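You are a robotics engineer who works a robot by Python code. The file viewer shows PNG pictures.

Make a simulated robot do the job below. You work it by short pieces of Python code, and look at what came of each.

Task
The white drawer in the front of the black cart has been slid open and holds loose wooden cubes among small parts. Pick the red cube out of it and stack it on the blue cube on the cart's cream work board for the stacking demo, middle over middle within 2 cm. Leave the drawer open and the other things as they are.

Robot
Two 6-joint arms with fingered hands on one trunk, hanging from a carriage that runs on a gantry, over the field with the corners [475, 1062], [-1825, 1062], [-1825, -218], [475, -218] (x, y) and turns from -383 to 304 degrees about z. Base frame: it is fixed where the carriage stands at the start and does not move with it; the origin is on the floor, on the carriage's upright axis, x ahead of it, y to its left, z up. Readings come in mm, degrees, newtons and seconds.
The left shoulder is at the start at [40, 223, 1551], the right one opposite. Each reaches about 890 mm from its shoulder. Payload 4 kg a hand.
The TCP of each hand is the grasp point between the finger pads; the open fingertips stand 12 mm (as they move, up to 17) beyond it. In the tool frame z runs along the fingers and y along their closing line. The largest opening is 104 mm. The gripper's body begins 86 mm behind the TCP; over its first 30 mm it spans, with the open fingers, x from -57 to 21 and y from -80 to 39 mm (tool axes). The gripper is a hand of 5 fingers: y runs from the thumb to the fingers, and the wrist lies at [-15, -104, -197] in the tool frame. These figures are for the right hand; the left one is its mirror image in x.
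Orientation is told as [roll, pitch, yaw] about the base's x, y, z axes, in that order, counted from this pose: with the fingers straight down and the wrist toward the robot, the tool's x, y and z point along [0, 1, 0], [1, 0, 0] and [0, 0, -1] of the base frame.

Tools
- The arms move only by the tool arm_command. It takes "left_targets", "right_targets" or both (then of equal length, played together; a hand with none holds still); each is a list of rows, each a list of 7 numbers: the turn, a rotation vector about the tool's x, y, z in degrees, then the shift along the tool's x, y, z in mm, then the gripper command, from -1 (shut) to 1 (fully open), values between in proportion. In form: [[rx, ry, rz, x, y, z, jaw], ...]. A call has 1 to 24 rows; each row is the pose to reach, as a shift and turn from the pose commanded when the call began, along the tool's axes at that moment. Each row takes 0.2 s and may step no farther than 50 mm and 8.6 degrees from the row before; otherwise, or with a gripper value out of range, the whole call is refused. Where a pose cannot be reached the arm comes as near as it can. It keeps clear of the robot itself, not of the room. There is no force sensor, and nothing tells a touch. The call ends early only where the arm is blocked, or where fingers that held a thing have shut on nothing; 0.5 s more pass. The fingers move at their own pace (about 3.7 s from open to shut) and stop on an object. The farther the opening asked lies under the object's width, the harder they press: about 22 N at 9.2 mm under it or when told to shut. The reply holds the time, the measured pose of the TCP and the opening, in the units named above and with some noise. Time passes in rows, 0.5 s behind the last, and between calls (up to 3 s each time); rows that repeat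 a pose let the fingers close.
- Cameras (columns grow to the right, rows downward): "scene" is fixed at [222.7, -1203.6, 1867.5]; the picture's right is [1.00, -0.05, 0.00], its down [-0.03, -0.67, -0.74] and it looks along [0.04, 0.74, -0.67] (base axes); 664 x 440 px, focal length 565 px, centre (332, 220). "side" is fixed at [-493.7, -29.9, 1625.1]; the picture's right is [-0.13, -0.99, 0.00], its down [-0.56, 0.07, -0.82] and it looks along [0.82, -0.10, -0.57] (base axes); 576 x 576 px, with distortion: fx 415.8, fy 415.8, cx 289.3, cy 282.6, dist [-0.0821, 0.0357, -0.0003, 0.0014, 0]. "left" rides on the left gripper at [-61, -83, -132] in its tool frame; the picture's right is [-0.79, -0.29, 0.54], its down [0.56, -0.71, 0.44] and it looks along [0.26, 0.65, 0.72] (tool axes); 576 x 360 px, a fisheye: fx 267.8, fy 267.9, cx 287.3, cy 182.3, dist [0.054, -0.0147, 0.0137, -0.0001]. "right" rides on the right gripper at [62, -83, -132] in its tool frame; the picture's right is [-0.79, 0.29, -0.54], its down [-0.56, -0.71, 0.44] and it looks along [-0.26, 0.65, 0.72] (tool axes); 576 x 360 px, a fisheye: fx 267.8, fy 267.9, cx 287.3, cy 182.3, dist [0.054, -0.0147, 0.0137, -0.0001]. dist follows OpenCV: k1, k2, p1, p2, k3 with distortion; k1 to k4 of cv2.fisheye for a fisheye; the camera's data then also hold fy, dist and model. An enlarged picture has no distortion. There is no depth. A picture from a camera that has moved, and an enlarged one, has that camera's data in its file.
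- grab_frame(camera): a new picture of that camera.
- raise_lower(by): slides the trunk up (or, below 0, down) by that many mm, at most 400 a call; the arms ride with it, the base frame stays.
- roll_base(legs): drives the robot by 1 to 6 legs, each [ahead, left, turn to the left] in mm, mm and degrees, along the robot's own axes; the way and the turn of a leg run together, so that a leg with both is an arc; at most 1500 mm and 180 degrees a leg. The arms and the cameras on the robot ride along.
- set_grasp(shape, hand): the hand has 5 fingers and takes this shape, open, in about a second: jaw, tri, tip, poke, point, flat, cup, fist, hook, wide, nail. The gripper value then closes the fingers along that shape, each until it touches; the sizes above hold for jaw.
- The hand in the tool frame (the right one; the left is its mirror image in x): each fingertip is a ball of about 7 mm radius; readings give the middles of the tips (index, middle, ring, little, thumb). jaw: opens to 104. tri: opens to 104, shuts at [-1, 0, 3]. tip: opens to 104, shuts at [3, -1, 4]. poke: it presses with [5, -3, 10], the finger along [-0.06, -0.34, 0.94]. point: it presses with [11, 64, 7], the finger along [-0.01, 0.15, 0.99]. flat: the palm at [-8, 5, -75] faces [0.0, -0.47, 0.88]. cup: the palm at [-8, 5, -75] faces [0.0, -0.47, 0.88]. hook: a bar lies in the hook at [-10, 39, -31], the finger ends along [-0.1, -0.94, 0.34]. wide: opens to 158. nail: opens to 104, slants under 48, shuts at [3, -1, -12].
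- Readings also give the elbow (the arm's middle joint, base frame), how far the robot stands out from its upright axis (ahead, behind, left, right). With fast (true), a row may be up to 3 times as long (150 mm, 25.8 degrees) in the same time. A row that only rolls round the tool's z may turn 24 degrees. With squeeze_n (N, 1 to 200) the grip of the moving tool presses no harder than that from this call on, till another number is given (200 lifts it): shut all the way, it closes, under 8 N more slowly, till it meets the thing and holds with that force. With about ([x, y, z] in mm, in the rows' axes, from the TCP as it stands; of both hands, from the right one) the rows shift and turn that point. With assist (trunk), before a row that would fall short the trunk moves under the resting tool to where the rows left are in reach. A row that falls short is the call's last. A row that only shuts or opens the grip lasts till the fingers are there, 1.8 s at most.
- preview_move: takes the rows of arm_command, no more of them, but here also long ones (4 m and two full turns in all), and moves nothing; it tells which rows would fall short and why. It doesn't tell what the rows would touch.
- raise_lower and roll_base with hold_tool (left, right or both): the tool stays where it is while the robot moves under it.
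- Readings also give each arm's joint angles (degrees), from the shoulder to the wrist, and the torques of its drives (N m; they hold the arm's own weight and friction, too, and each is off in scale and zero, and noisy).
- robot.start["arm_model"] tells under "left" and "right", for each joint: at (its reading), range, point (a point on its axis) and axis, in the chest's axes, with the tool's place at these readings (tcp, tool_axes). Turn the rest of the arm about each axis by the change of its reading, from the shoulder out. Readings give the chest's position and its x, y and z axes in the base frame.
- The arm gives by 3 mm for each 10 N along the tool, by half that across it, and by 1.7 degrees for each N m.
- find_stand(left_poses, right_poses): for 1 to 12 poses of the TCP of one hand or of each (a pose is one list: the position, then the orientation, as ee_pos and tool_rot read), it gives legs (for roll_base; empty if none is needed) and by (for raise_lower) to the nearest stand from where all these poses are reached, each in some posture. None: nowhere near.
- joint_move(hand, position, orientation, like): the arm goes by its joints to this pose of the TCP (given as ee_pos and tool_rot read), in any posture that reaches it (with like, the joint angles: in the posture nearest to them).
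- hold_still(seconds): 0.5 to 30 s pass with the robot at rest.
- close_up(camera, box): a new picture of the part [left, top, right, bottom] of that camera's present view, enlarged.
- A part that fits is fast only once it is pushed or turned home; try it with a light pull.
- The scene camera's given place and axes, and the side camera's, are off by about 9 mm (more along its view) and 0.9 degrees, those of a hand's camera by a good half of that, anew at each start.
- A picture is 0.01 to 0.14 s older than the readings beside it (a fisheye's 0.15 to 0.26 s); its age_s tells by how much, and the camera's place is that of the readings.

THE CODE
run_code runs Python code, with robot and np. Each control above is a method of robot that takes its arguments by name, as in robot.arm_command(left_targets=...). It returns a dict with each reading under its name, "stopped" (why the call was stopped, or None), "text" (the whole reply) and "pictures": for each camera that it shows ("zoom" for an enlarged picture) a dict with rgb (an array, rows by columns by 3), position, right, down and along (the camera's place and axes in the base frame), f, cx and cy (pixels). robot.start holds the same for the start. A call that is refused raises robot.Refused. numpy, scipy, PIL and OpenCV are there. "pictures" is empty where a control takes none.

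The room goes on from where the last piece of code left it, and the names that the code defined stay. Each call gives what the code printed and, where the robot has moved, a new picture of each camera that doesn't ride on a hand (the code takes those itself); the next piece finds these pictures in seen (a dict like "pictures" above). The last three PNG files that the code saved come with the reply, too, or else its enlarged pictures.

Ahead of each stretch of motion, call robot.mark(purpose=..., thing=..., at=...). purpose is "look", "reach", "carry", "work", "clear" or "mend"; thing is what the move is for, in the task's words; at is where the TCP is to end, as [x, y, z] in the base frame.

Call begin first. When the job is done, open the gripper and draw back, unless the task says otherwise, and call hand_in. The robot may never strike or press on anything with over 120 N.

Request:
begin()

```text
The code runs in /workdir/runs/start0.
clock: 0.0
left_ee_pos: [592.3, 424.8, 1088.6]
left_tool_rot: [-0.1, 0.0, 0.1]
left_opening: 103.4
left_shape: jaw
left_fingertips: [[-10.6, 58.4, 2.9], [10.6, 59.4, 4.5], [31.1, 59.1, -0.1], [55.1, 55.3, -17.7], [0.2, -58.7, 1.8]]
left_joint angles: [21.1, 20.8, 0.0, 78.5, 22.4, -63.5, -4.5]
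left_joint torques: [21.61, 7.02, 0.3, 10.99, -0.44, 0.51, 0.14]
left_elbow: [182.4, 344.6, 1259.5]
right_ee_pos: [328.7, -380.8, 1088.7]
right_tool_rot: [0.0, -0.1, 0.0]
right_opening: 103.6
right_shape: jaw
right_fingertips: [[10.9, 57.8, 3.8], [-10.3, 58.8, 4.6], [-31.6, 59.1, -0.6], [-54.8, 55.1, -17.8], [-0.1, -59.1, 2.4]]
right_joint angles: [-35.9, 40.9, 0.0, 127.3, 14.3, -51.2, 30.5]
right_joint torques: [1.12, 8.77, 0.3, 5.65, -1.14, 0.82, 0.01]
right_elbow: [-89.0, -445.7, 1320.8]
trunk travel left (down, up): [-724.0, 76.0]
robot x, y, heading: [-0.9, -0.4, -0.0]
stands out: [668.0, 160.0, 487.0, 527.0]
chest position: [0.2, -0.1, 1550.2]
chest axes: [[1.0, 0.0, 0.0], [0.0, 1.0, 0.0], [0.0, 0.0, 1.0]]
at 0 s; pictures: scene, side
```

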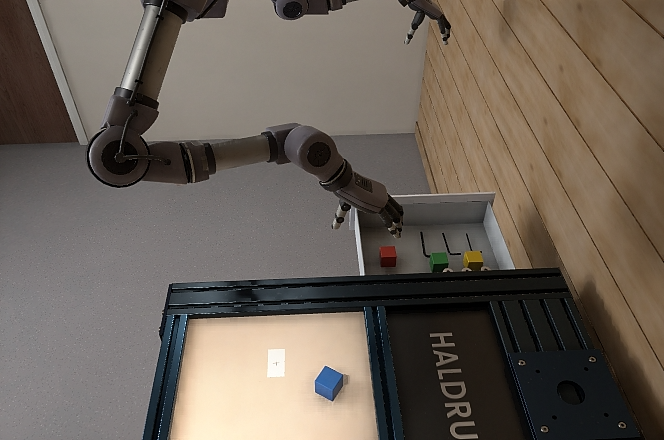

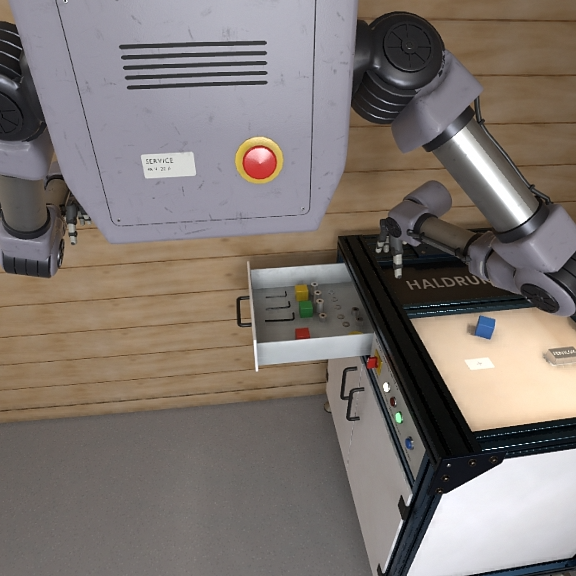

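```python
import json
s=robot.start
print(s.keys())
print(json.dumps(s['arm_model'],default=lambda o:np.round(o,3).tolist()))
for k,p in s['pictures'].items():
    print(k,{a:(b if a!='rgb' else b.shape) for a,b in p.items()})
z1=robot.close_up(camera='scene',box=[345,185,515,295])
z2=robot.close_up(camera='side',box=[235,245,385,395])
z3=robot.close_up(camera='scene',box=[245,325,410,435])
for z in (z1,z2,z3):
    print(z['text'])
    p=z['pictures']['zoom'];print({a:(b if a!='rgb' else b.shape) for a,b in p.items()})
```

```text
dict_keys(['stopped', 'text', 'clock', 'left_ee_pos', 'left_tool_rot', 'left_opening', 'left_shape', 'left_fingertips', 'left_joint angles', 'left_joint torques', 'left_elbow', 'right_ee_pos', 'right_tool_rot', 'right_opening', 'right_shape', 'right_fingertips', 'right_joint angles', 'right_joint torques', 'right_elbow', 'trunk travel left (down, up)', 'robot x, y, heading', 'stands out', 'chest position', 'chest axes', 'pictures', 'arm_model'])
{"left": {"at": [21.14, 20.79, 0.0, 78.54, 22.39, -63.45, -4.45], "range": [[-66.0, 170.0], [-23.0, 147.0], [0.0, 0.0], [2.0, 144.0], [-164.0, 164.0], [-115.0, 115.0], [-172.0, 172.0]], "point": [[40.0, 152.4, 0.0], [40.0, 223.0, 0.0], [74.8, 259.6, -90.0], [184.2, 345.1, -289.1], [285.6, 362.6, -299.4], [487.7, 439.8, -264.5], [520.8, 439.8, -308.4]], "axis": [[0.0, -1.0, 0.0], [0.9327, 0.0, 0.3606], [0.0, 0.0, 0.0], [0.128, -0.9349, -0.331], [-0.9811, -0.0705, -0.1802], [0.063, -0.9969, 0.0467], [-0.6022, -0.0006, 0.7984]], "slides": [false, false, false, false, false, false, false], "tcp": [592.3, 424.9, -461.7], "tool_axes": [[-0.0011, 1.0, 0.0], [1.0, 0.0011, 0.0004], [0.0004, 0.0, -1.0]]}, "right": {"at": [-35.89, 40.88, 0.0, 127.26, 14.31, -51.24, 30.53], "range": [[-66.0, 170.0], [-23.0, 147.0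], [0.0, 0.0], [2.0, 144.0], [-164.0, 164.0], [-115.0, 115.0], [-172.0, 172.0]], "point": [[40.0, -152.3, 0.0], [40.0, -223.0, 0.0], [-5.8, -290.6, -63.2], [-88.0, -448.2, -228.5], [6.4, -424.8, -263.5], [223.6, -395.5, -264.5], [256.7, -395.5, -308.4]], "axis": [[0.0, -1.0, 0.0], [-0.8102, 0.0, 0.5862], [0.0, 0.0, 0.0], [0.3837, -0.756, 0.5303], [0.9131, 0.3963, -0.0957], [0.4058, -0.8613, 0.3056], [0.6019, 0.0002, -0.7986]], "slides": [false, false, false, false, false, false, false], "tcp": [328.1, -380.5, -461.7], "tool_axes": [[-0.0002, 1.0, 0.0002], [1.0, 0.0002, 0.0001], [0.0001, 0.0002, -1.0]]}}
scene {'position': array([  222.7, -1203.6,  1867.5]), 'right': array([ 0.9988, -0.048 ,  0.    ]), 'down': array([-0.0322, -0.6711, -0.7407]), 'along': array([ 0.0355,  0.7398, -0.6719]), 'f': 565.1, 'cx': 332.0, 'cy': 220.0, 'age_s': 0.045, 'rgb': (440, 664, 3)}
right {'position': array([ 244.3, -320.5, 1221.8]), 'right': array([ 0.2886, -0.7883,  0.5435]), 'down': array([-0.7052, -0.5589, -0.4363]), 'along': array([ 0.6476, -0.2574, -0.7172]), 'f': 267.8, 'cx': 287.3, 'cy': 182.3, 'fy': 267.9, 'dist': array([ 0.054 , -0.0147,  0.0137, -0.0001]), 'model': 'fisheye', 'age_s': 0.239, 'rgb': (360, 576, 3)}
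left {'position': array([ 510.4,  363.4, 1220.7]), 'right': array([-0.2872, -0.7894, -0.5426]), 'down': array([-0.7064,  0.5571, -0.4365]), 'along': array([ 0.6468,  0.2579, -0.7176]), 'f': 267.8, 'cx': 287.3, 'cy': 182.3, 'fy': 267.9, 'dist': array([ 0.054 , -0.0147,  0.0137, -0.0001]), 'model': 'fisheye', 'age_s': 0.164, 'rgb': (360, 576, 3)}
side {'position': array([-493.7,  -29.9, 1625.1]), 'right': array([-0.1265, -0.992 ,  0.    ]), 'down': array([-0.5635,  0.0718, -0.823 ]), 'along': array([ 0.8164, -0.1041, -0.568 ]), 'f': 415.8, 'cx': 289.3, 'cy': 282.6, 'fy': 415.8, 'dist': array([-0.0821,  0.0357, -0.0003,  0.0014,  0.    ]), 'model': 'radial', 'age_s': 0.047, 'rgb': (576, 576, 3)}
3.91 times; it has an f, cx and cy of its own
{'position': array([  222.7, -1203.6,  1867.5]), 'right': array([ 0.9988, -0.048 ,  0.    ]), 'down': array([-0.0322, -0.6711, -0.7407]), 'along': array([ 0.0355,  0.7398, -0.6719]), 'f': 2207.1, 'cx': -50.8, 'cy': 141.9, 'age_s': 0.045, 'rgb': (440, 664, 3)}
3.81 times; it has an f, cx and cy of its own
{'position': array([-493.7,  -29.9, 1625.1]), 'right': array([-0.1265, -0.992 ,  0.    ]), 'down': array([-0.5635,  0.0718, -0.823 ]), 'along': array([ 0.8164, -0.1041, -0.568 ]), 'f': 1582.9, 'cx': 208.3, 'cy': 143.7, 'age_s': 0.047, 'rgb': (576, 576, 3)}
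4.00 times; it has an f, cx and cy of its own
{'position': array([  222.7, -1203.6,  1867.5]), 'right': array([ 0.9988, -0.048 ,  0.    ]), 'down': array([-0.0322, -0.6711, -0.7407]), 'along': array([ 0.0355,  0.7398, -0.6719]), 'f': 2260.3, 'cx': 350.0, 'cy': -420.0, 'age_s': 0.045, 'rgb': (440, 664, 3)}
at 0 s; pictures: 002_zoom.png, 003_zoom.png, 004_zoom.png
```

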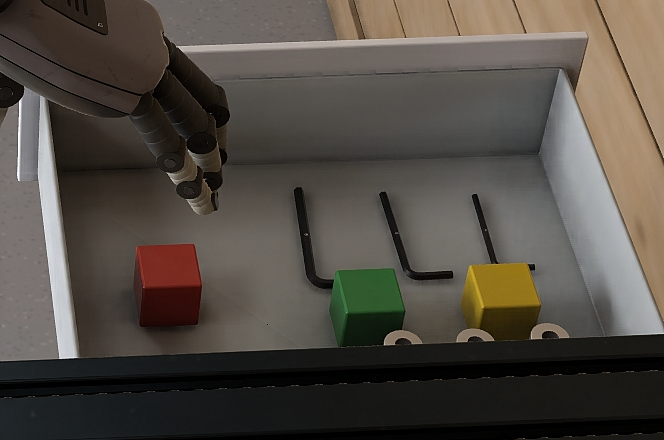

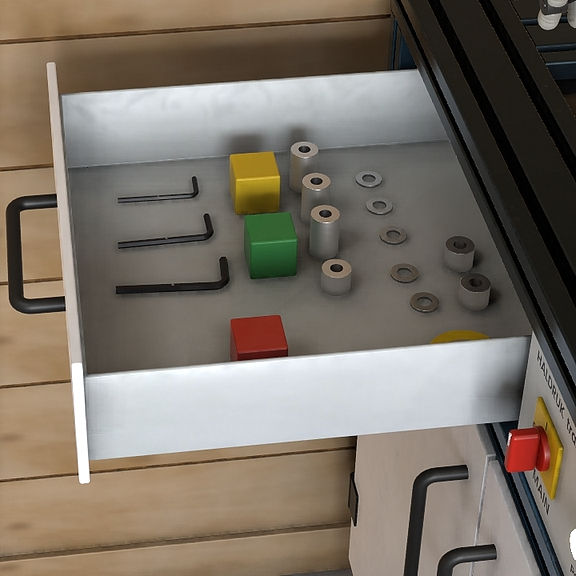

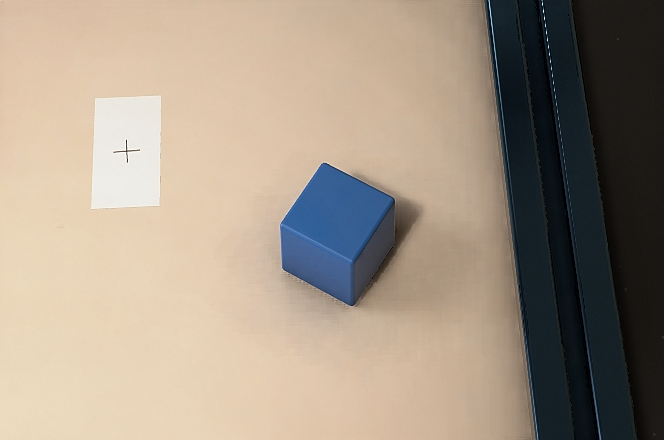

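```python
from PIL import Image
import cv2
z4=robot.close_up(camera='side',box=[440,295,536,391])
gr=robot.grab_frame(camera='right')['pictures']['right']
gl=robot.grab_frame(camera='left')['pictures']['left']
Image.fromarray(z4['pictures']['zoom']['rgb']).save('a.png')
Image.fromarray(gr['rgb']).resize((1152,720),Image.LANCZOS).save('b.png')
Image.fromarray(gl['rgb']).resize((1152,720),Image.LANCZOS).save('c.png')
print({a:(b if a!='rgb' else b.shape) for a,b in z4['pictures']['zoom'].items()})
```

```text
{'position': array([-493.7,  -29.9, 1625.1]), 'right': array([-0.1265, -0.992 ,  0.    ]), 'down': array([-0.5635,  0.0718, -0.823 ]), 'along': array([ 0.8164, -0.1041, -0.568 ]), 'f': 2361.4, 'cx': -863.9, 'cy': -64.4, 'age_s': 0.047, 'rgb': (576, 576, 3)}
at 0 s; pictures: a.png, b.png, c.png
```

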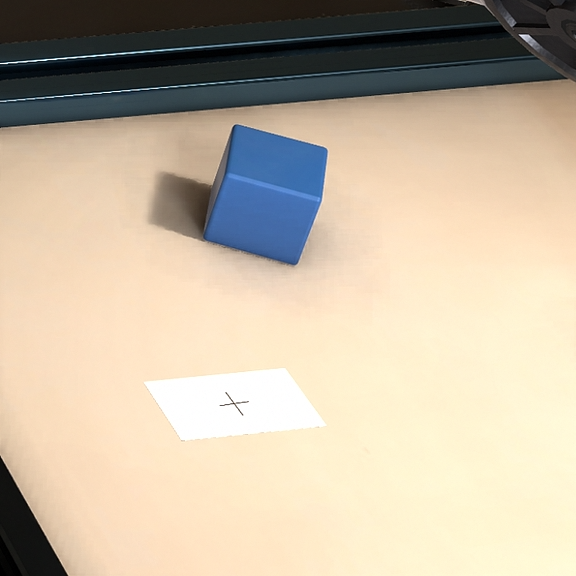

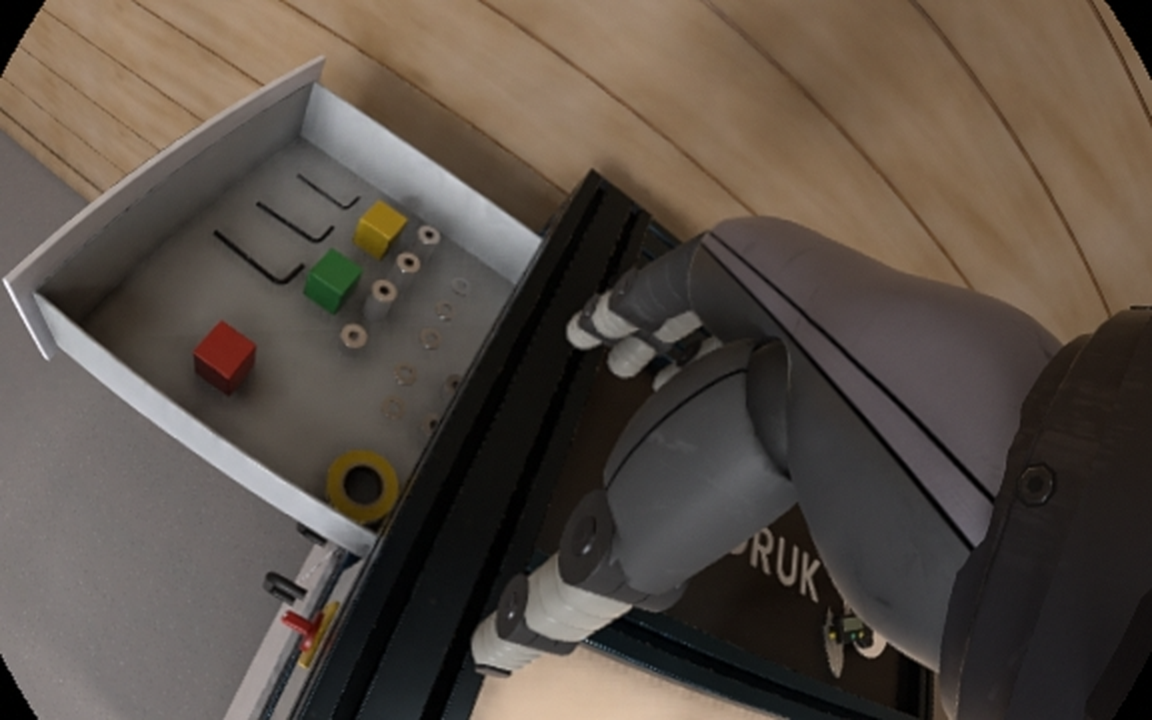

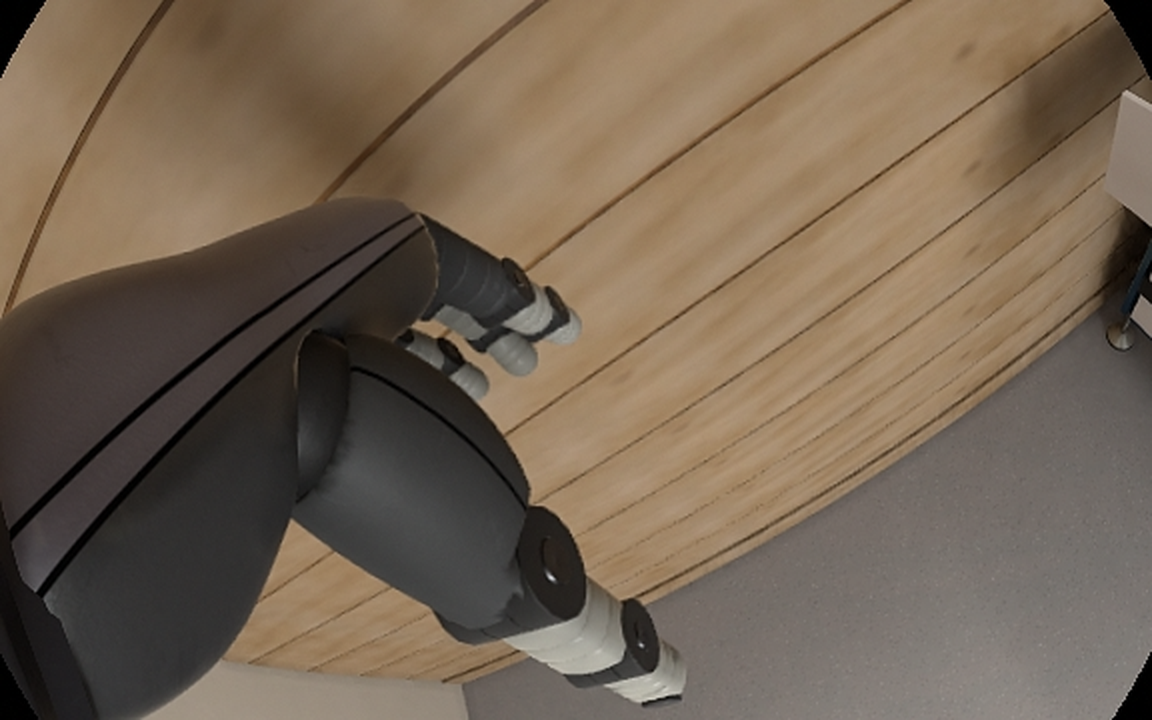

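```python
def zoom(cam,box,name=None,sc=1):
    p=robot.close_up(camera=cam,box=box)['pictures']['zoom']
    if name:
        im=Image.fromarray(p['rgb'])
        if sc!=1: im=im.resize((im.width*sc,im.height*sc),Image.LANCZOS)
        im.save(name)
    print({a:(b if a!='rgb' else b.shape) for a,b in p.items()})
    return p
r1=zoom('right',[0,25,290,290],'a.png',2)
r2=zoom('right',[75,155,150,202],'b.png',2)
s2=zoom('side',[360,215,460,315],'c.png',1)
```

```text
{'position': array([ 244.3, -320.5, 1221.8]), 'right': array([ 0.2886, -0.7883,  0.5435]), 'down': array([-0.7052, -0.5589, -0.4363]), 'along': array([ 0.6476, -0.2574, -0.7172]), 'f': 206.0, 'cx': 441.6, 'cy': 441.6, 'age_s': 0.239, 'rgb': (576, 576, 3)}
{'position': array([ 244.3, -320.5, 1221.8]), 'right': array([ 0.2886, -0.7883,  0.5435]), 'down': array([-0.7052, -0.5589, -0.4363]), 'along': array([ 0.6476, -0.2574, -0.7172]), 'f': 1375.3, 'cx': 1337.7, 'cy': 311.7, 'age_s': 0.239, 'rgb': (576, 576, 3)}
{'position': array([-493.7,  -29.9, 1625.1]), 'right': array([-0.1265, -0.992 ,  0.    ]), 'down': array([-0.5635,  0.0718, -0.823 ]), 'along': array([ 0.8164, -0.1041, -0.568 ]), 'f': 2343.4, 'cx': -399.1, 'cy': 388.6, 'age_s': 0.047, 'rgb': (576, 576, 3)}
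at 0 s; pictures: a.png, b.png, c.png
```

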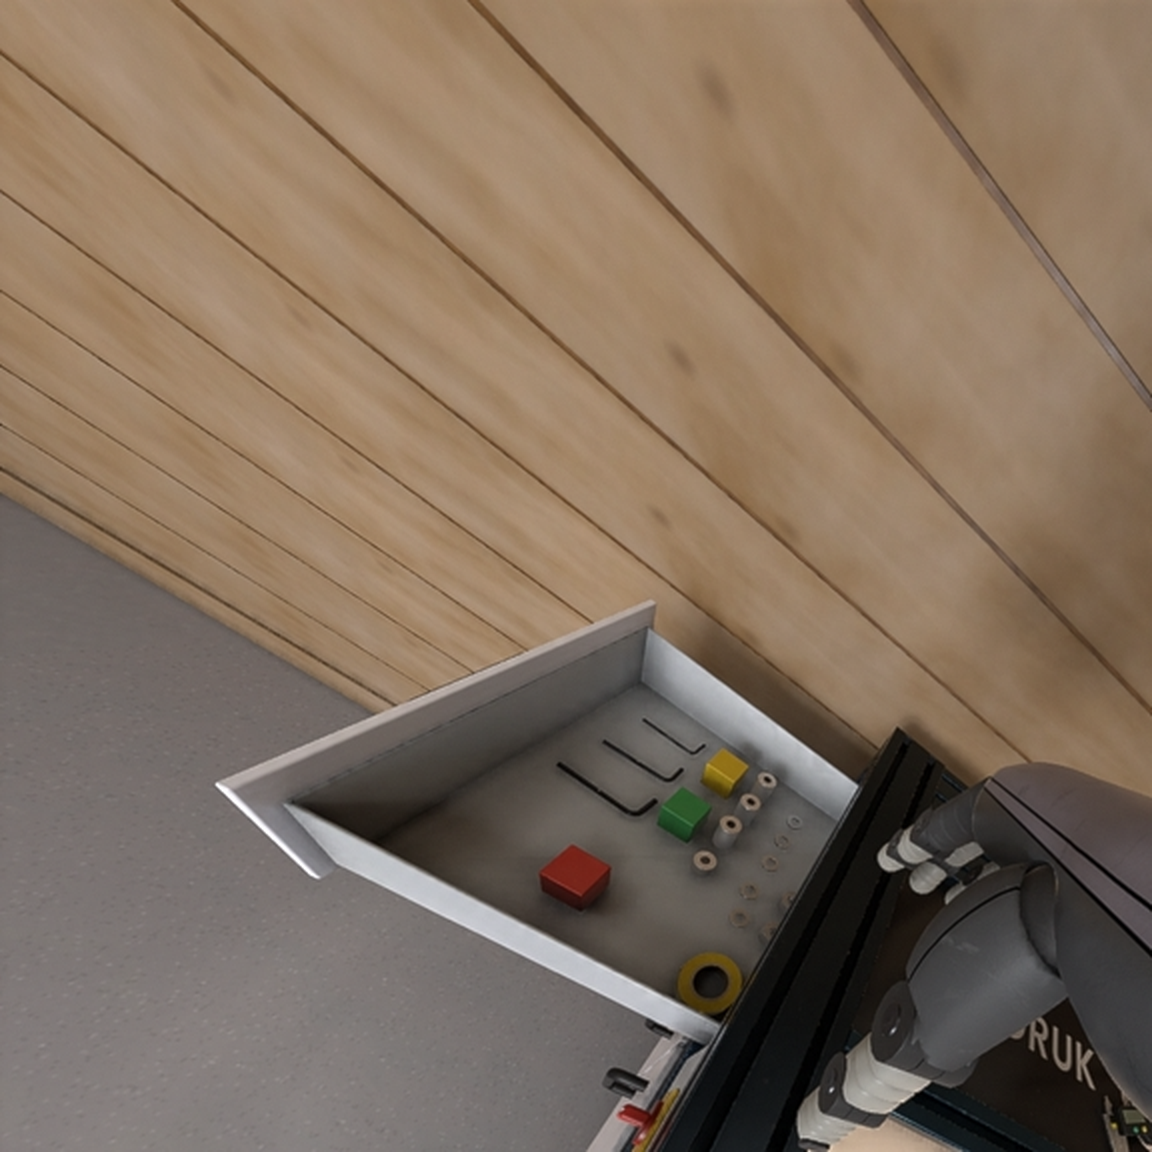

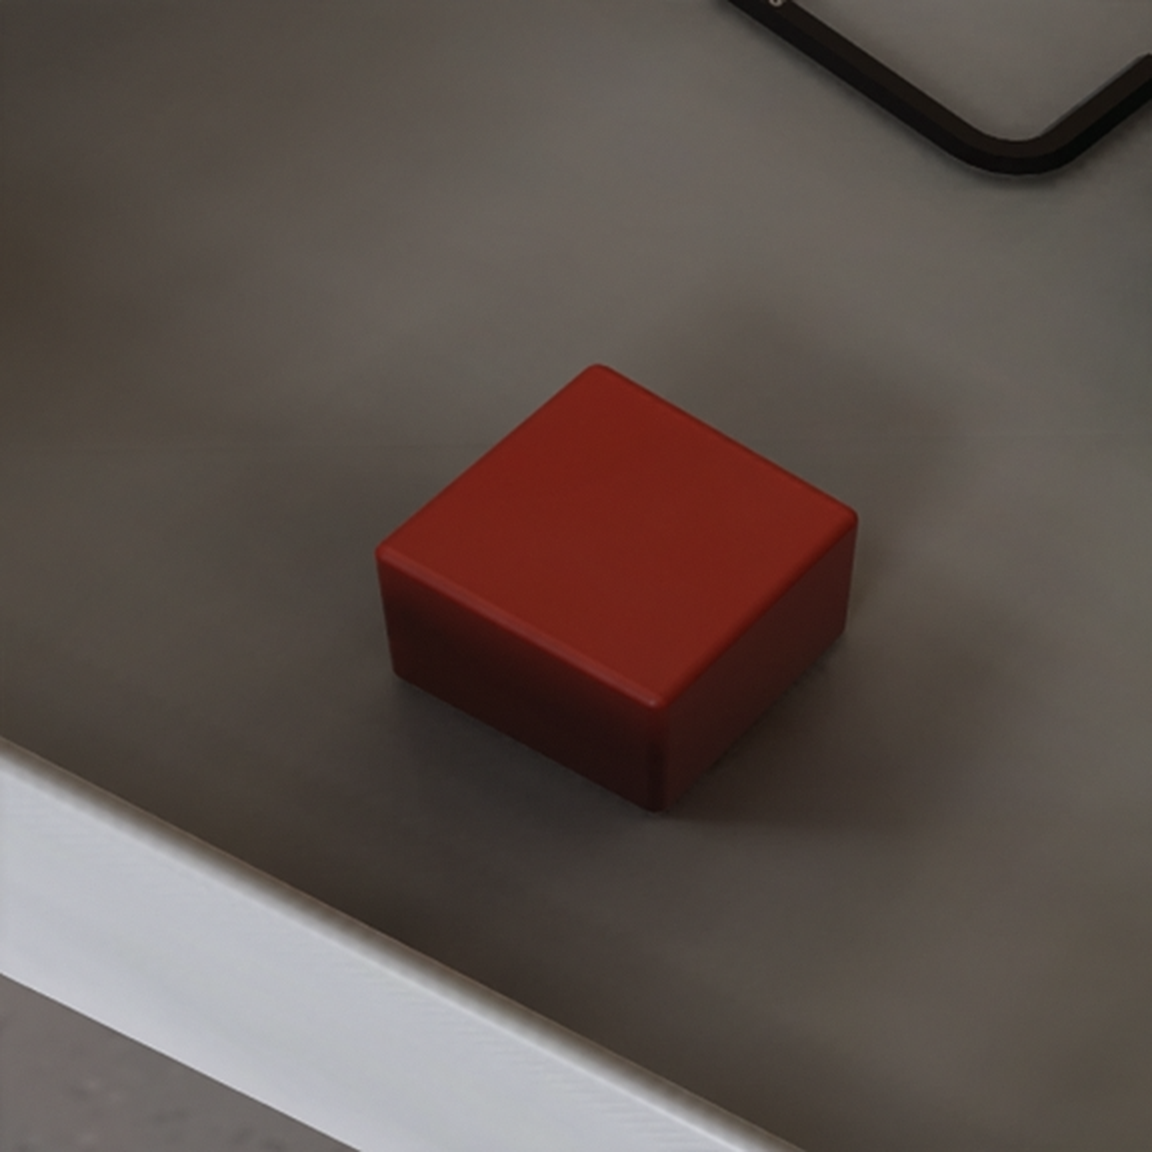

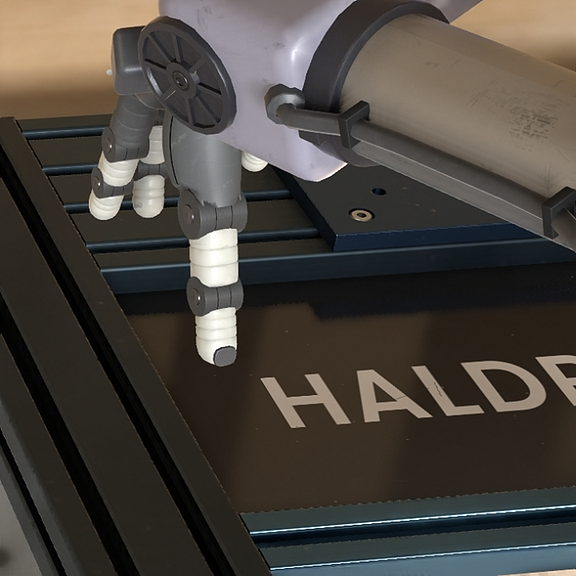

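```python
c5=zoom('scene',[315,180,425,253],'a.png',2)
c6=zoom('scene',[370,0,480,73],'b.png',2)
r3=zoom('right',[140,85,250,195],'c.png',2)
```

```text
{'position': array([  222.7, -1203.6,  1867.5]), 'right': array([ 0.9988, -0.048 ,  0.    ]), 'down': array([-0.0322, -0.6711, -0.7407]), 'along': array([ 0.0355,  0.7398, -0.6719]), 'f': 3405.9, 'cx': 103.0, 'cy': 241.1, 'age_s': 0.045, 'rgb': (440, 664, 3)}
{'position': array([  222.7, -1203.6,  1867.5]), 'right': array([ 0.9988, -0.048 ,  0.    ]), 'down': array([-0.0322, -0.6711, -0.7407]), 'along': array([ 0.0355,  0.7398, -0.6719]), 'f': 3405.9, 'cx': -228.5, 'cy': 1326.0, 'age_s': 0.045, 'rgb': (440, 664, 3)}
{'position': array([ 244.3, -320.5, 1221.8]), 'right': array([ 0.2886, -0.7883,  0.5435]), 'down': array([-0.7052, -0.5589, -0.4363]), 'along': array([ 0.6476, -0.2574, -0.7172]), 'f': 1179.2, 'cx': 741.2, 'cy': 502.0, 'age_s': 0.239, 'rgb': (576, 576, 3)}
at 0 s; pictures: a.png, b.png, c.png
```

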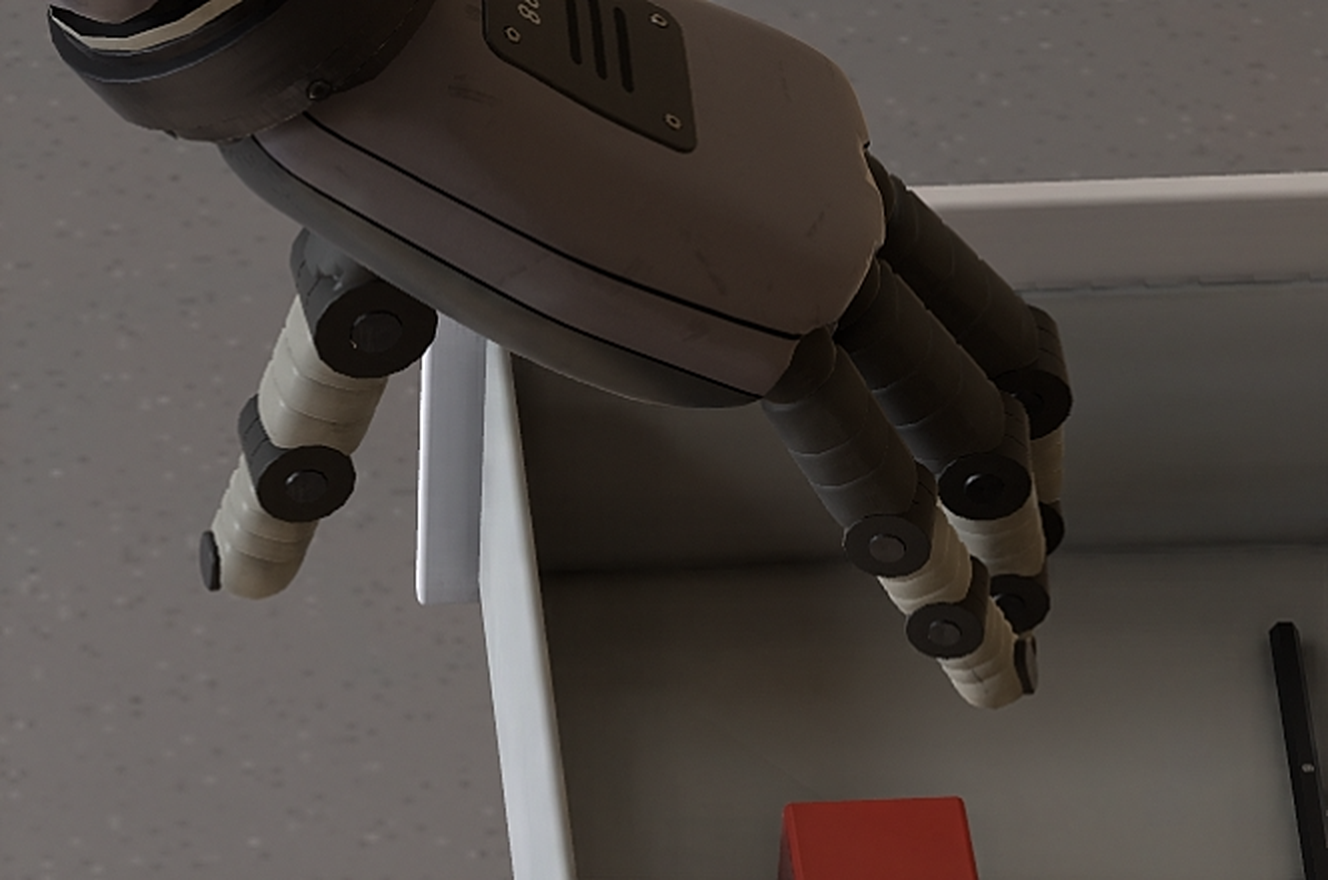

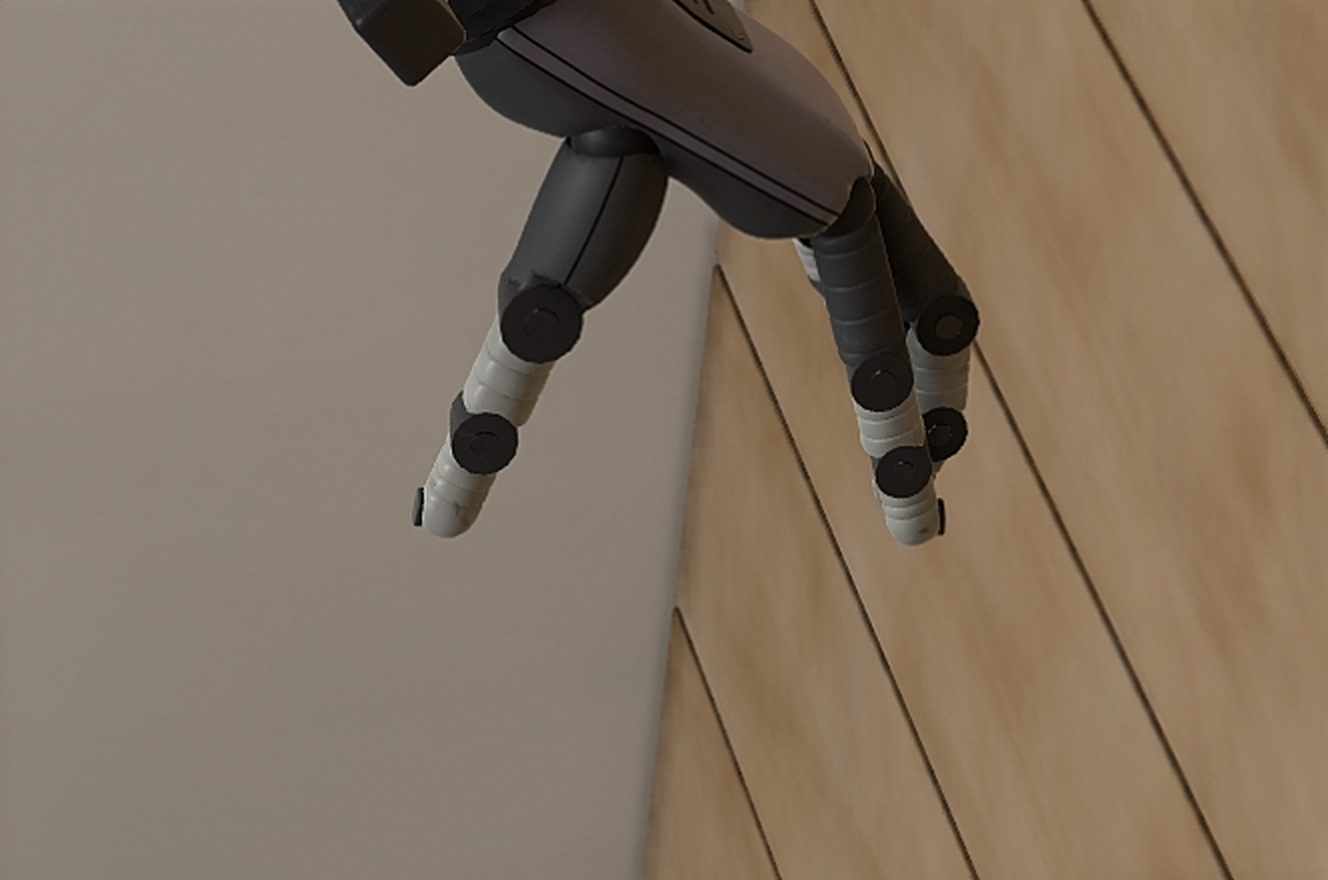

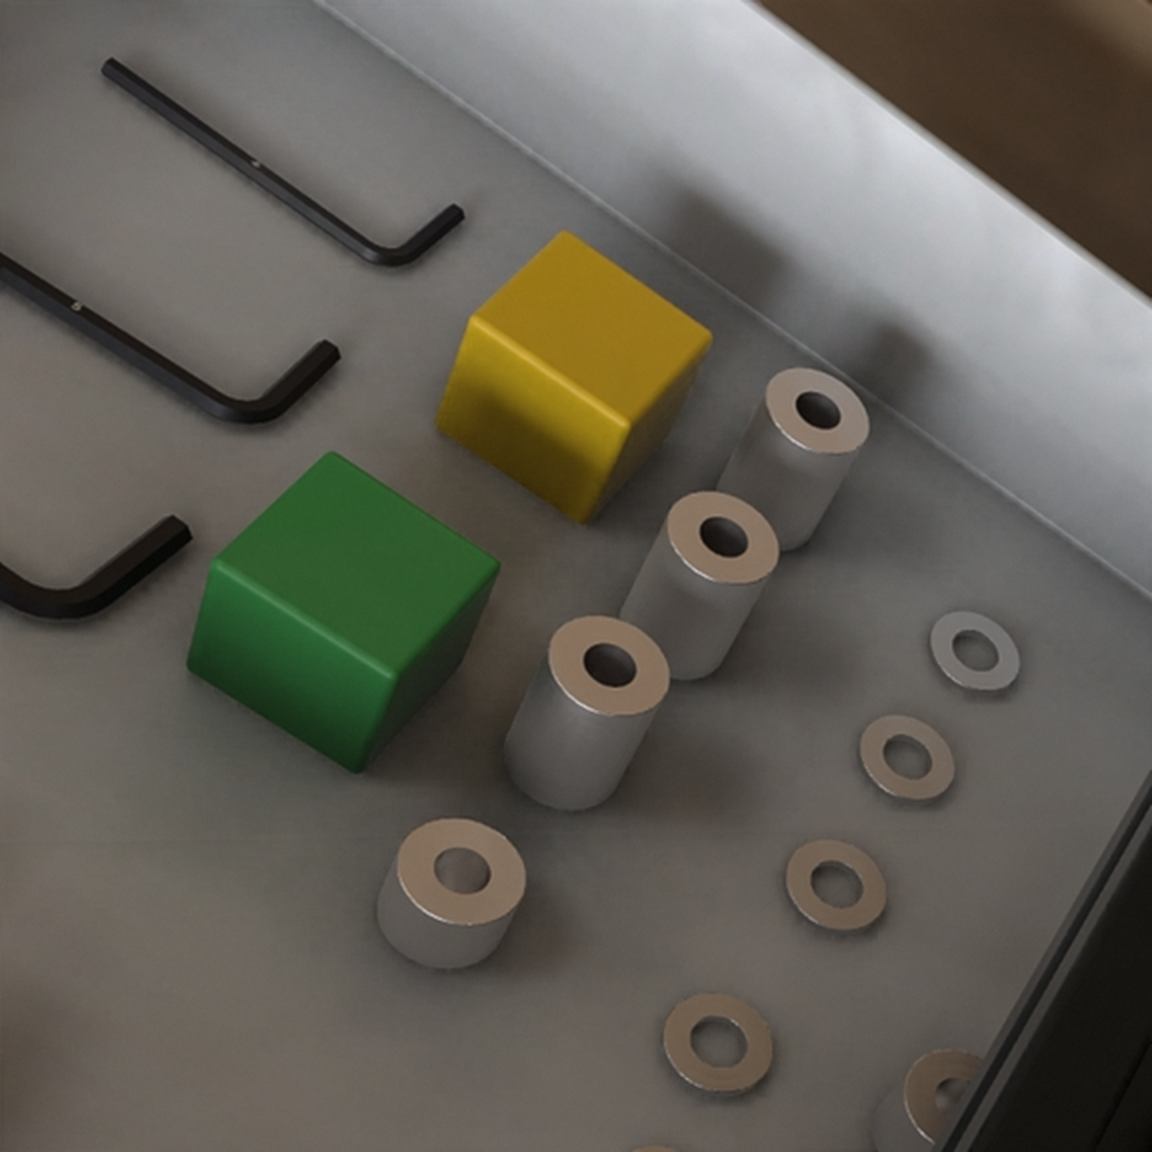

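```python
from scipy.optimize import least_squares
from scipy.spatial.transform import Rotation as Rot
Z1,Z2,Z3,Z4=[z['pictures']['zoom'] for z in (z1,z2,z3,z4)]
s3=zoom('side',[35,170,131,266],'a.png',2)
r4=zoom('right',[220,110,400,350],'b.png',2)
R0=np.array([[0,1,0],[1,0,0],[0,0,-1.]]).T
def toolR(rpy): return Rot.from_euler('xyz',rpy,degrees=True).as_matrix()@R0
def rpy_of(R): return Rot.from_matrix(R@R0.T).as_euler('xyz',degrees=True)
def camR(p):
    M=np.array([p['right'],p['down'],p['along']]).T
    u,_,vt=np.linalg.svd(M);return u@vt
def proj(p,X,d=np.zeros(6)):
    R=camR(p); C=p['position']+R@d[3:]; R=R@Rot.from_rotvec(np.radians(d[:3])).as_matrix()
    q=(np.asarray(X,float)-C)@R
    return np.stack([p['cx']+p['f']*q[...,0]/q[...,2],p['cy']+p['f']*q[...,1]/q[...,2]],-1)
def ray(p,uv,d=np.zeros(6)):
    R=camR(p); C=p['position']+R@d[3:]; R=R@Rot.from_rotvec(np.radians(d[:3])).as_matrix()
    v=R@np.array([(uv[0]-p['cx'])/p['f'],(uv[1]-p['cy'])/p['f'],1]);return C,v/np.linalg.norm(v)
def tips(r,h): return np.array(r[h+'_ee_pos'])+np.array(r[h+'_fingertips'])@toolR(r[h+'_tool_rot']).T
TR,TL=tips(s,'right'),tips(s,'left')
np.set_printoptions(precision=1,suppress=True)
print(proj(c5,TR)*2,proj(c6,TL)*2,proj(s2,TR),proj(s3,TL)*2,proj(r4,TR)*2,sep='\n')
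```

```text
{'position': array([-493.7,  -29.9, 1625.1]), 'right': array([-0.1265, -0.992 ,  0.    ]), 'down': array([-0.5635,  0.0718, -0.823 ]), 'along': array([ 0.8164, -0.1041, -0.568 ]), 'f': 2329.6, 'cx': 1474.6, 'cy': 660.9, 'age_s': 0.047, 'rgb': (576, 576, 3)}
{'position': array([ 244.3, -320.5, 1221.8]), 'right': array([ 0.2886, -0.7883,  0.5435]), 'down': array([-0.7052, -0.5589, -0.4363]), 'along': array([ 0.6476, -0.2574, -0.7172]), 'f': 554.0, 'cx': 228.4, 'cy': 160.7, 'age_s': 0.239, 'rgb': (576, 576, 3)}
[[939.3 569.9]
 [961.2 660. ]
 [982.3 726.9]
 [984.7 752. ]
 [250.3 632.5]]
[[914.9 611.2]
 [901.6 580.1]
 [887.2 528.2]
 [863.6 423.7]
 [452.7 598.4]]
[[100.  221. ]
 [144.4 218.4]
 [191.1 205.1]
 [249.4 173.1]
 [211.4 360. ]]
[[665.8 662.5]
 [582.3 671.3]
 [492.8 660.3]
 [367.4 609.6]
 [481.5 883.7]]
[[487.5 250.4]
 [574.1 313.4]
 [676.3 362.9]
 [830.8 410.2]
 [295.7 965.3]]
at 0 s; pictures: a.png, b.png
```

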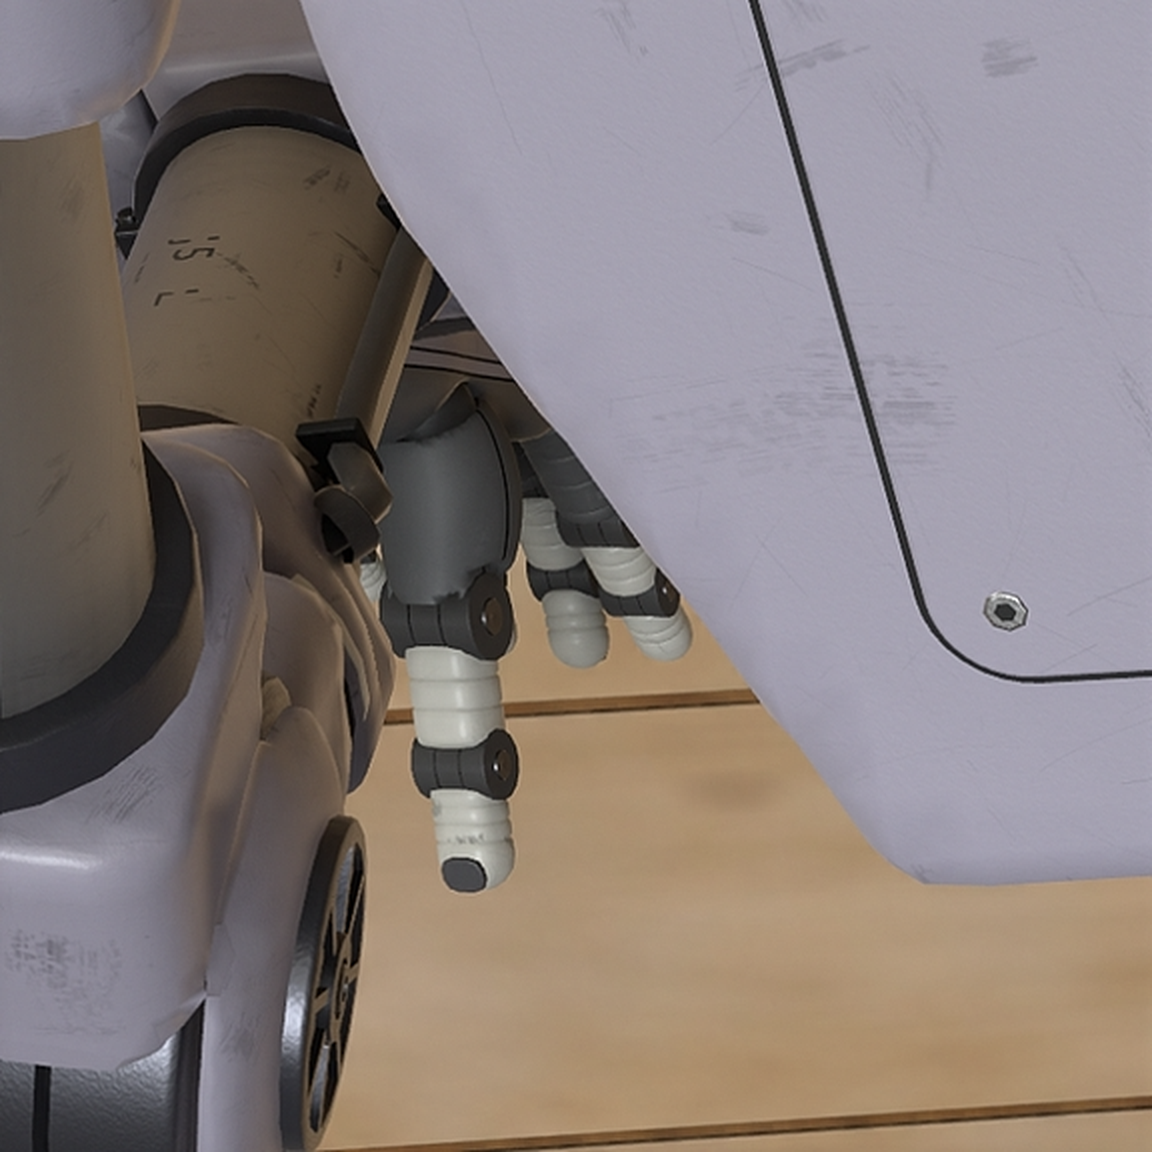

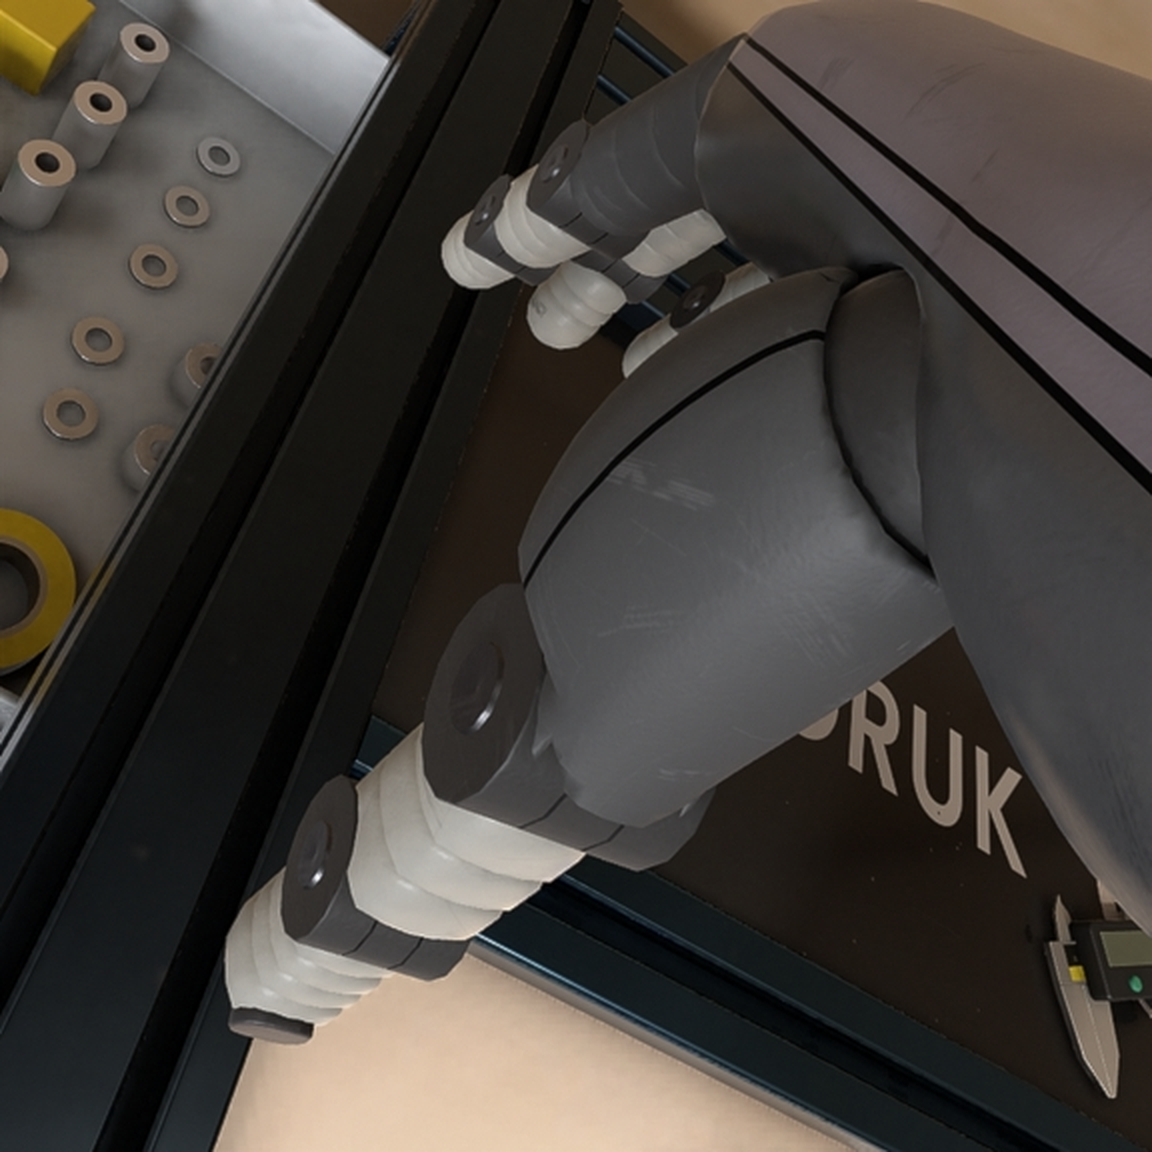

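```python
CAM={'scene':0,'side':1,'right':2}
def h(u,v): return (u/2,v/2)
known=[(0,c5,h(255,560),TR[4]),(0,c5,h(993,675),TR[3]),(0,c6,h(449,511),TL[4]),(0,c6,h(912,519),TL[0]),
(1,s2,(104,204),TR[0]),(1,s2,(148,202),TR[1]),(1,s2,(216,344),TR[4]),(1,s3,h(664,632),TL[0]),(1,s3,h(580,639),TL[1]),(1,s3,h(477,856),TL[4]),
(2,r4,h(477,254),TR[0]),(2,r4,h(563,315),TR[1]),(2,r4,h(283,966),TR[4])]
free={
'cross':[(0,Z3,(126.5,151)),(1,Z4,(234,403.5))],
'l1':[(0,Z3,(95.5,98)),(1,Z4,(182,441))],'l2':[(0,Z3,(161,95.5)),(1,Z4,(144.5,382))],
'l3':[(0,Z3,(159.5,206)),(1,Z4,(286,368))],'l4':[(0,Z3,(91,208.5)),(1,Z4,(326,425.5))],
'front+x':[(0,Z1,(587,33)),(1,Z2,(51,63)),(2,r1,h(654,601))],
'front-x':[(1,Z2,(77,364)),(2,r1,h(218,786))],
'sp1':[(0,Z1,(550,333)),(1,Z2,(304,149)),(2,r3,h(818,410))],
'sp2':[(0,Z1,(476,338)),(1,Z2,(316,181)),(2,r3,h(723,537))],
'sp3':[(0,Z1,(403,342)),(1,Z2,(325,213)),(2,r3,h(609,665))],
'sp4':[(1,Z2,(337,268)),(2,r3,h(462,871))],
'w1':[(1,Z2,(369,179)),(2,r3,h(975,650))],'w3':[(1,Z2,(393,235)),(2,r3,h(836,884))],'w4':[(1,Z2,(404,272)),(2,r3,h(718,1042))],
'g1':[(0,Z1,(394,267)),(1,Z2,(244,214)),(2,r3,h(331,449))],
'g2':[(0,Z1,(406,311)),(1,Z2,(290,211)),(2,r3,h(502,564))],
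'g3':[(0,Z1,(346,314)),(1,Z2,(298,240)),(2,r3,h(391,676))],
'g4':[(0,Z1,(335,270)),(1,Z2,(250,243)),(2,r3,h(212,563))],
'key3':[(0,Z1,(475,195)),(1,Z2,(118,200)),(2,r3,h(107,65))],
'innerfloor+x':[(0,Z1,(539,153)),(2,r1,h(641,682))],
'wall+x_front':[(0,Z1,(563,68)),(1,Z2,(62,95)),(2,r1,h(648,627))],
'wall-x_front':[(1,Z2,(86,376)),(2,r1,h(287,803))],
}
red=[(0,Z1,(135,246),(-1,1,1)),(0,Z1,(195,243.5),(1,1,1)),(0,Z1,(202,287),(1,-1,1)),(0,Z1,(141,289),(-1,-1,1)),(0,Z1,(139,327),(-1,-1,-1)),(0,Z1,(198.5,324.5),(1,-1,-1)),
(1,Z2,(230,318.5),(1,1,1)),(1,Z2,(281,315),(1,-1,1)),(1,Z2,(288,348),(-1,-1,1)),(1,Z2,(236,352),(-1,1,1)),
(2,r2,h(598,359),(1,1,1)),(2,r2,h(862,515),(1,-1,1)),(2,r2,h(659,708),(-1,-1,1)),(2,r2,h(373,549),(-1,1,1)),(2,r2,h(393,677),(-1,1,-1)),(2,r2,h(657,816),(-1,-1,-1)),(2,r2,h(846,633),(1,-1,-1))]
blue=[(0,Z3,(325,161),(1,1,1)),(0,Z3,(397,198),(1,-1,1)),(0,Z3,(353,262),(-1,-1,1)),(0,Z3,(279.5,224),(-1,1,1)),(0,Z3,(281.5,269),(-1,1,-1)),(0,Z3,(353,307),(-1,-1,-1)),(0,Z3,(394.5,243),(1,-1,-1)),
(1,Z4,(226,174),(1,1,1)),(1,Z4,(235,123),(1,-1,1)),(1,Z4,(329,148),(-1,-1,1)),(1,Z4,(322,198),(-1,1,1)),(1,Z4,(203,239),(1,1,-1)),(1,Z4,(298,266),(-1,1,-1))]
def tri(obs,D=None):
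    A=np.zeros((3,3));b=np.zeros(3)
    for c,p,uv in obs:
        C,v=ray(p,uv,np.zeros(6) if D is None else D[c]);M=np.eye(3)-np.outer(v,v);A+=M;b+=M@C
    return np.linalg.solve(A,b)
def corner(q,sg): return q[:3]+Rot.from_euler('z',q[3],degrees=True).apply(np.array(sg)*q[4]/2)
def fit():
    names=list(free)
    x0=np.r_[np.zeros(18),350,-200,800,0,35,250,-600,950,60,40,np.concatenate([tri(free[n]) for n in names])]
    def e(p,X,d,uv,sig): # residual in mm at the object
        z=(X-p['position'])@p['along']
        return (proj(p,X,d)-uv)*z/p['f']/sig
    def res(x):
        D=x[:18].reshape(3,6);r=[]
        for c in range(3):
            k=0.55 if c==2 else 1
            r+=list(D[c]/(k*np.array([.6,.6,.6,5,5,9])))
        for c,p,uv,X in known: r+=list(e(p,X,D[c],uv,1.0))
        for c,p,uv,sg in red: r+=list(e(p,corner(x[18:23],sg),D[c],uv,0.7))
        for c,p,uv,sg in blue: r+=list(e(p,corner(x[23:28],sg),D[c],uv,0.7))
        for i,n in enumerate(names):
            for c,p,uv in free[n]: r+=list(e(p,x[28+3*i:31+3*i],D[c],uv,0.8))
        return np.array(r)
    o=least_squares(res,x0,loss='soft_l1');x=o.x
    sd=np.sqrt(np.diag(np.linalg.inv(o.jac.T@o.jac)))
    print('rms',np.sqrt(np.mean(o.fun**2)),np.abs(o.fun).max());print(np.round(x[:18].reshape(3,6),2).tolist())
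    print('red',x[18:23],sd[18:23]);print('blue',x[23:28],sd[23:28])
    return x[:18].reshape(3,6),x[18:23],x[23:28],{n:x[28+3*i:31+3*i] for i,n in enumerate(names)}
D,RED,BLUE,P=fit()
for n in P: print(n,P[n])
```

```text
rms 0.529495088503034 1.9920258377921798
[[-0.61, 0.01, 0.3, -0.72, 0.35, 3.05], [-0.16, -0.29, -0.01, 4.9, 3.77, 5.65], [-0.27, -0.26, 0.44, 2.56, -1.52, -4.67]]
red [ 417.8 -184.5  781.5   -0.3   39.2] [1.2 0.6 1.1 0.5 0.3]
blue [ 242.5 -633.   920.2   56.3   39. ] [1.  1.  1.1 0.5 0.3]
cross [ 140.7 -569.6  900.3]
l1 [ 124.1 -538.1  900.2]
l2 [ 157.2 -538.4  900.4]
l3 [ 157.3 -601.4  900.4]
l4 [ 124.3 -600.8  900.3]
front+x [725.5 -40.6 868.6]
front-x [326.9 -42.1 868.9]
sp1 [ 655.2 -261.1  803.5]
sp2 [ 606.4 -263.1  803.3]
sp3 [ 559.4 -262.5  803.1]
sp4 [ 510.5 -264.1  782.7]
w1 [ 655.7 -322.4  764.2]
w3 [ 572.1 -326.5  763.5]
w4 [ 519.2 -324.5  764.9]
g1 [ 567.5 -194.3  801.8]
g2 [ 567.5 -233.6  801.3]
g3 [ 528.1 -233.5  801.1]
g4 [ 528.2 -194.4  801.3]
key3 [651.3 -91.6 764.6]
innerfloor+x [708.6 -48.8 761.4]
wall+x_front [711.1 -47.2 843.1]
wall-x_front [343.1 -48.1 841.8]
at 0 s; pictures: none, as the robot has not moved
```

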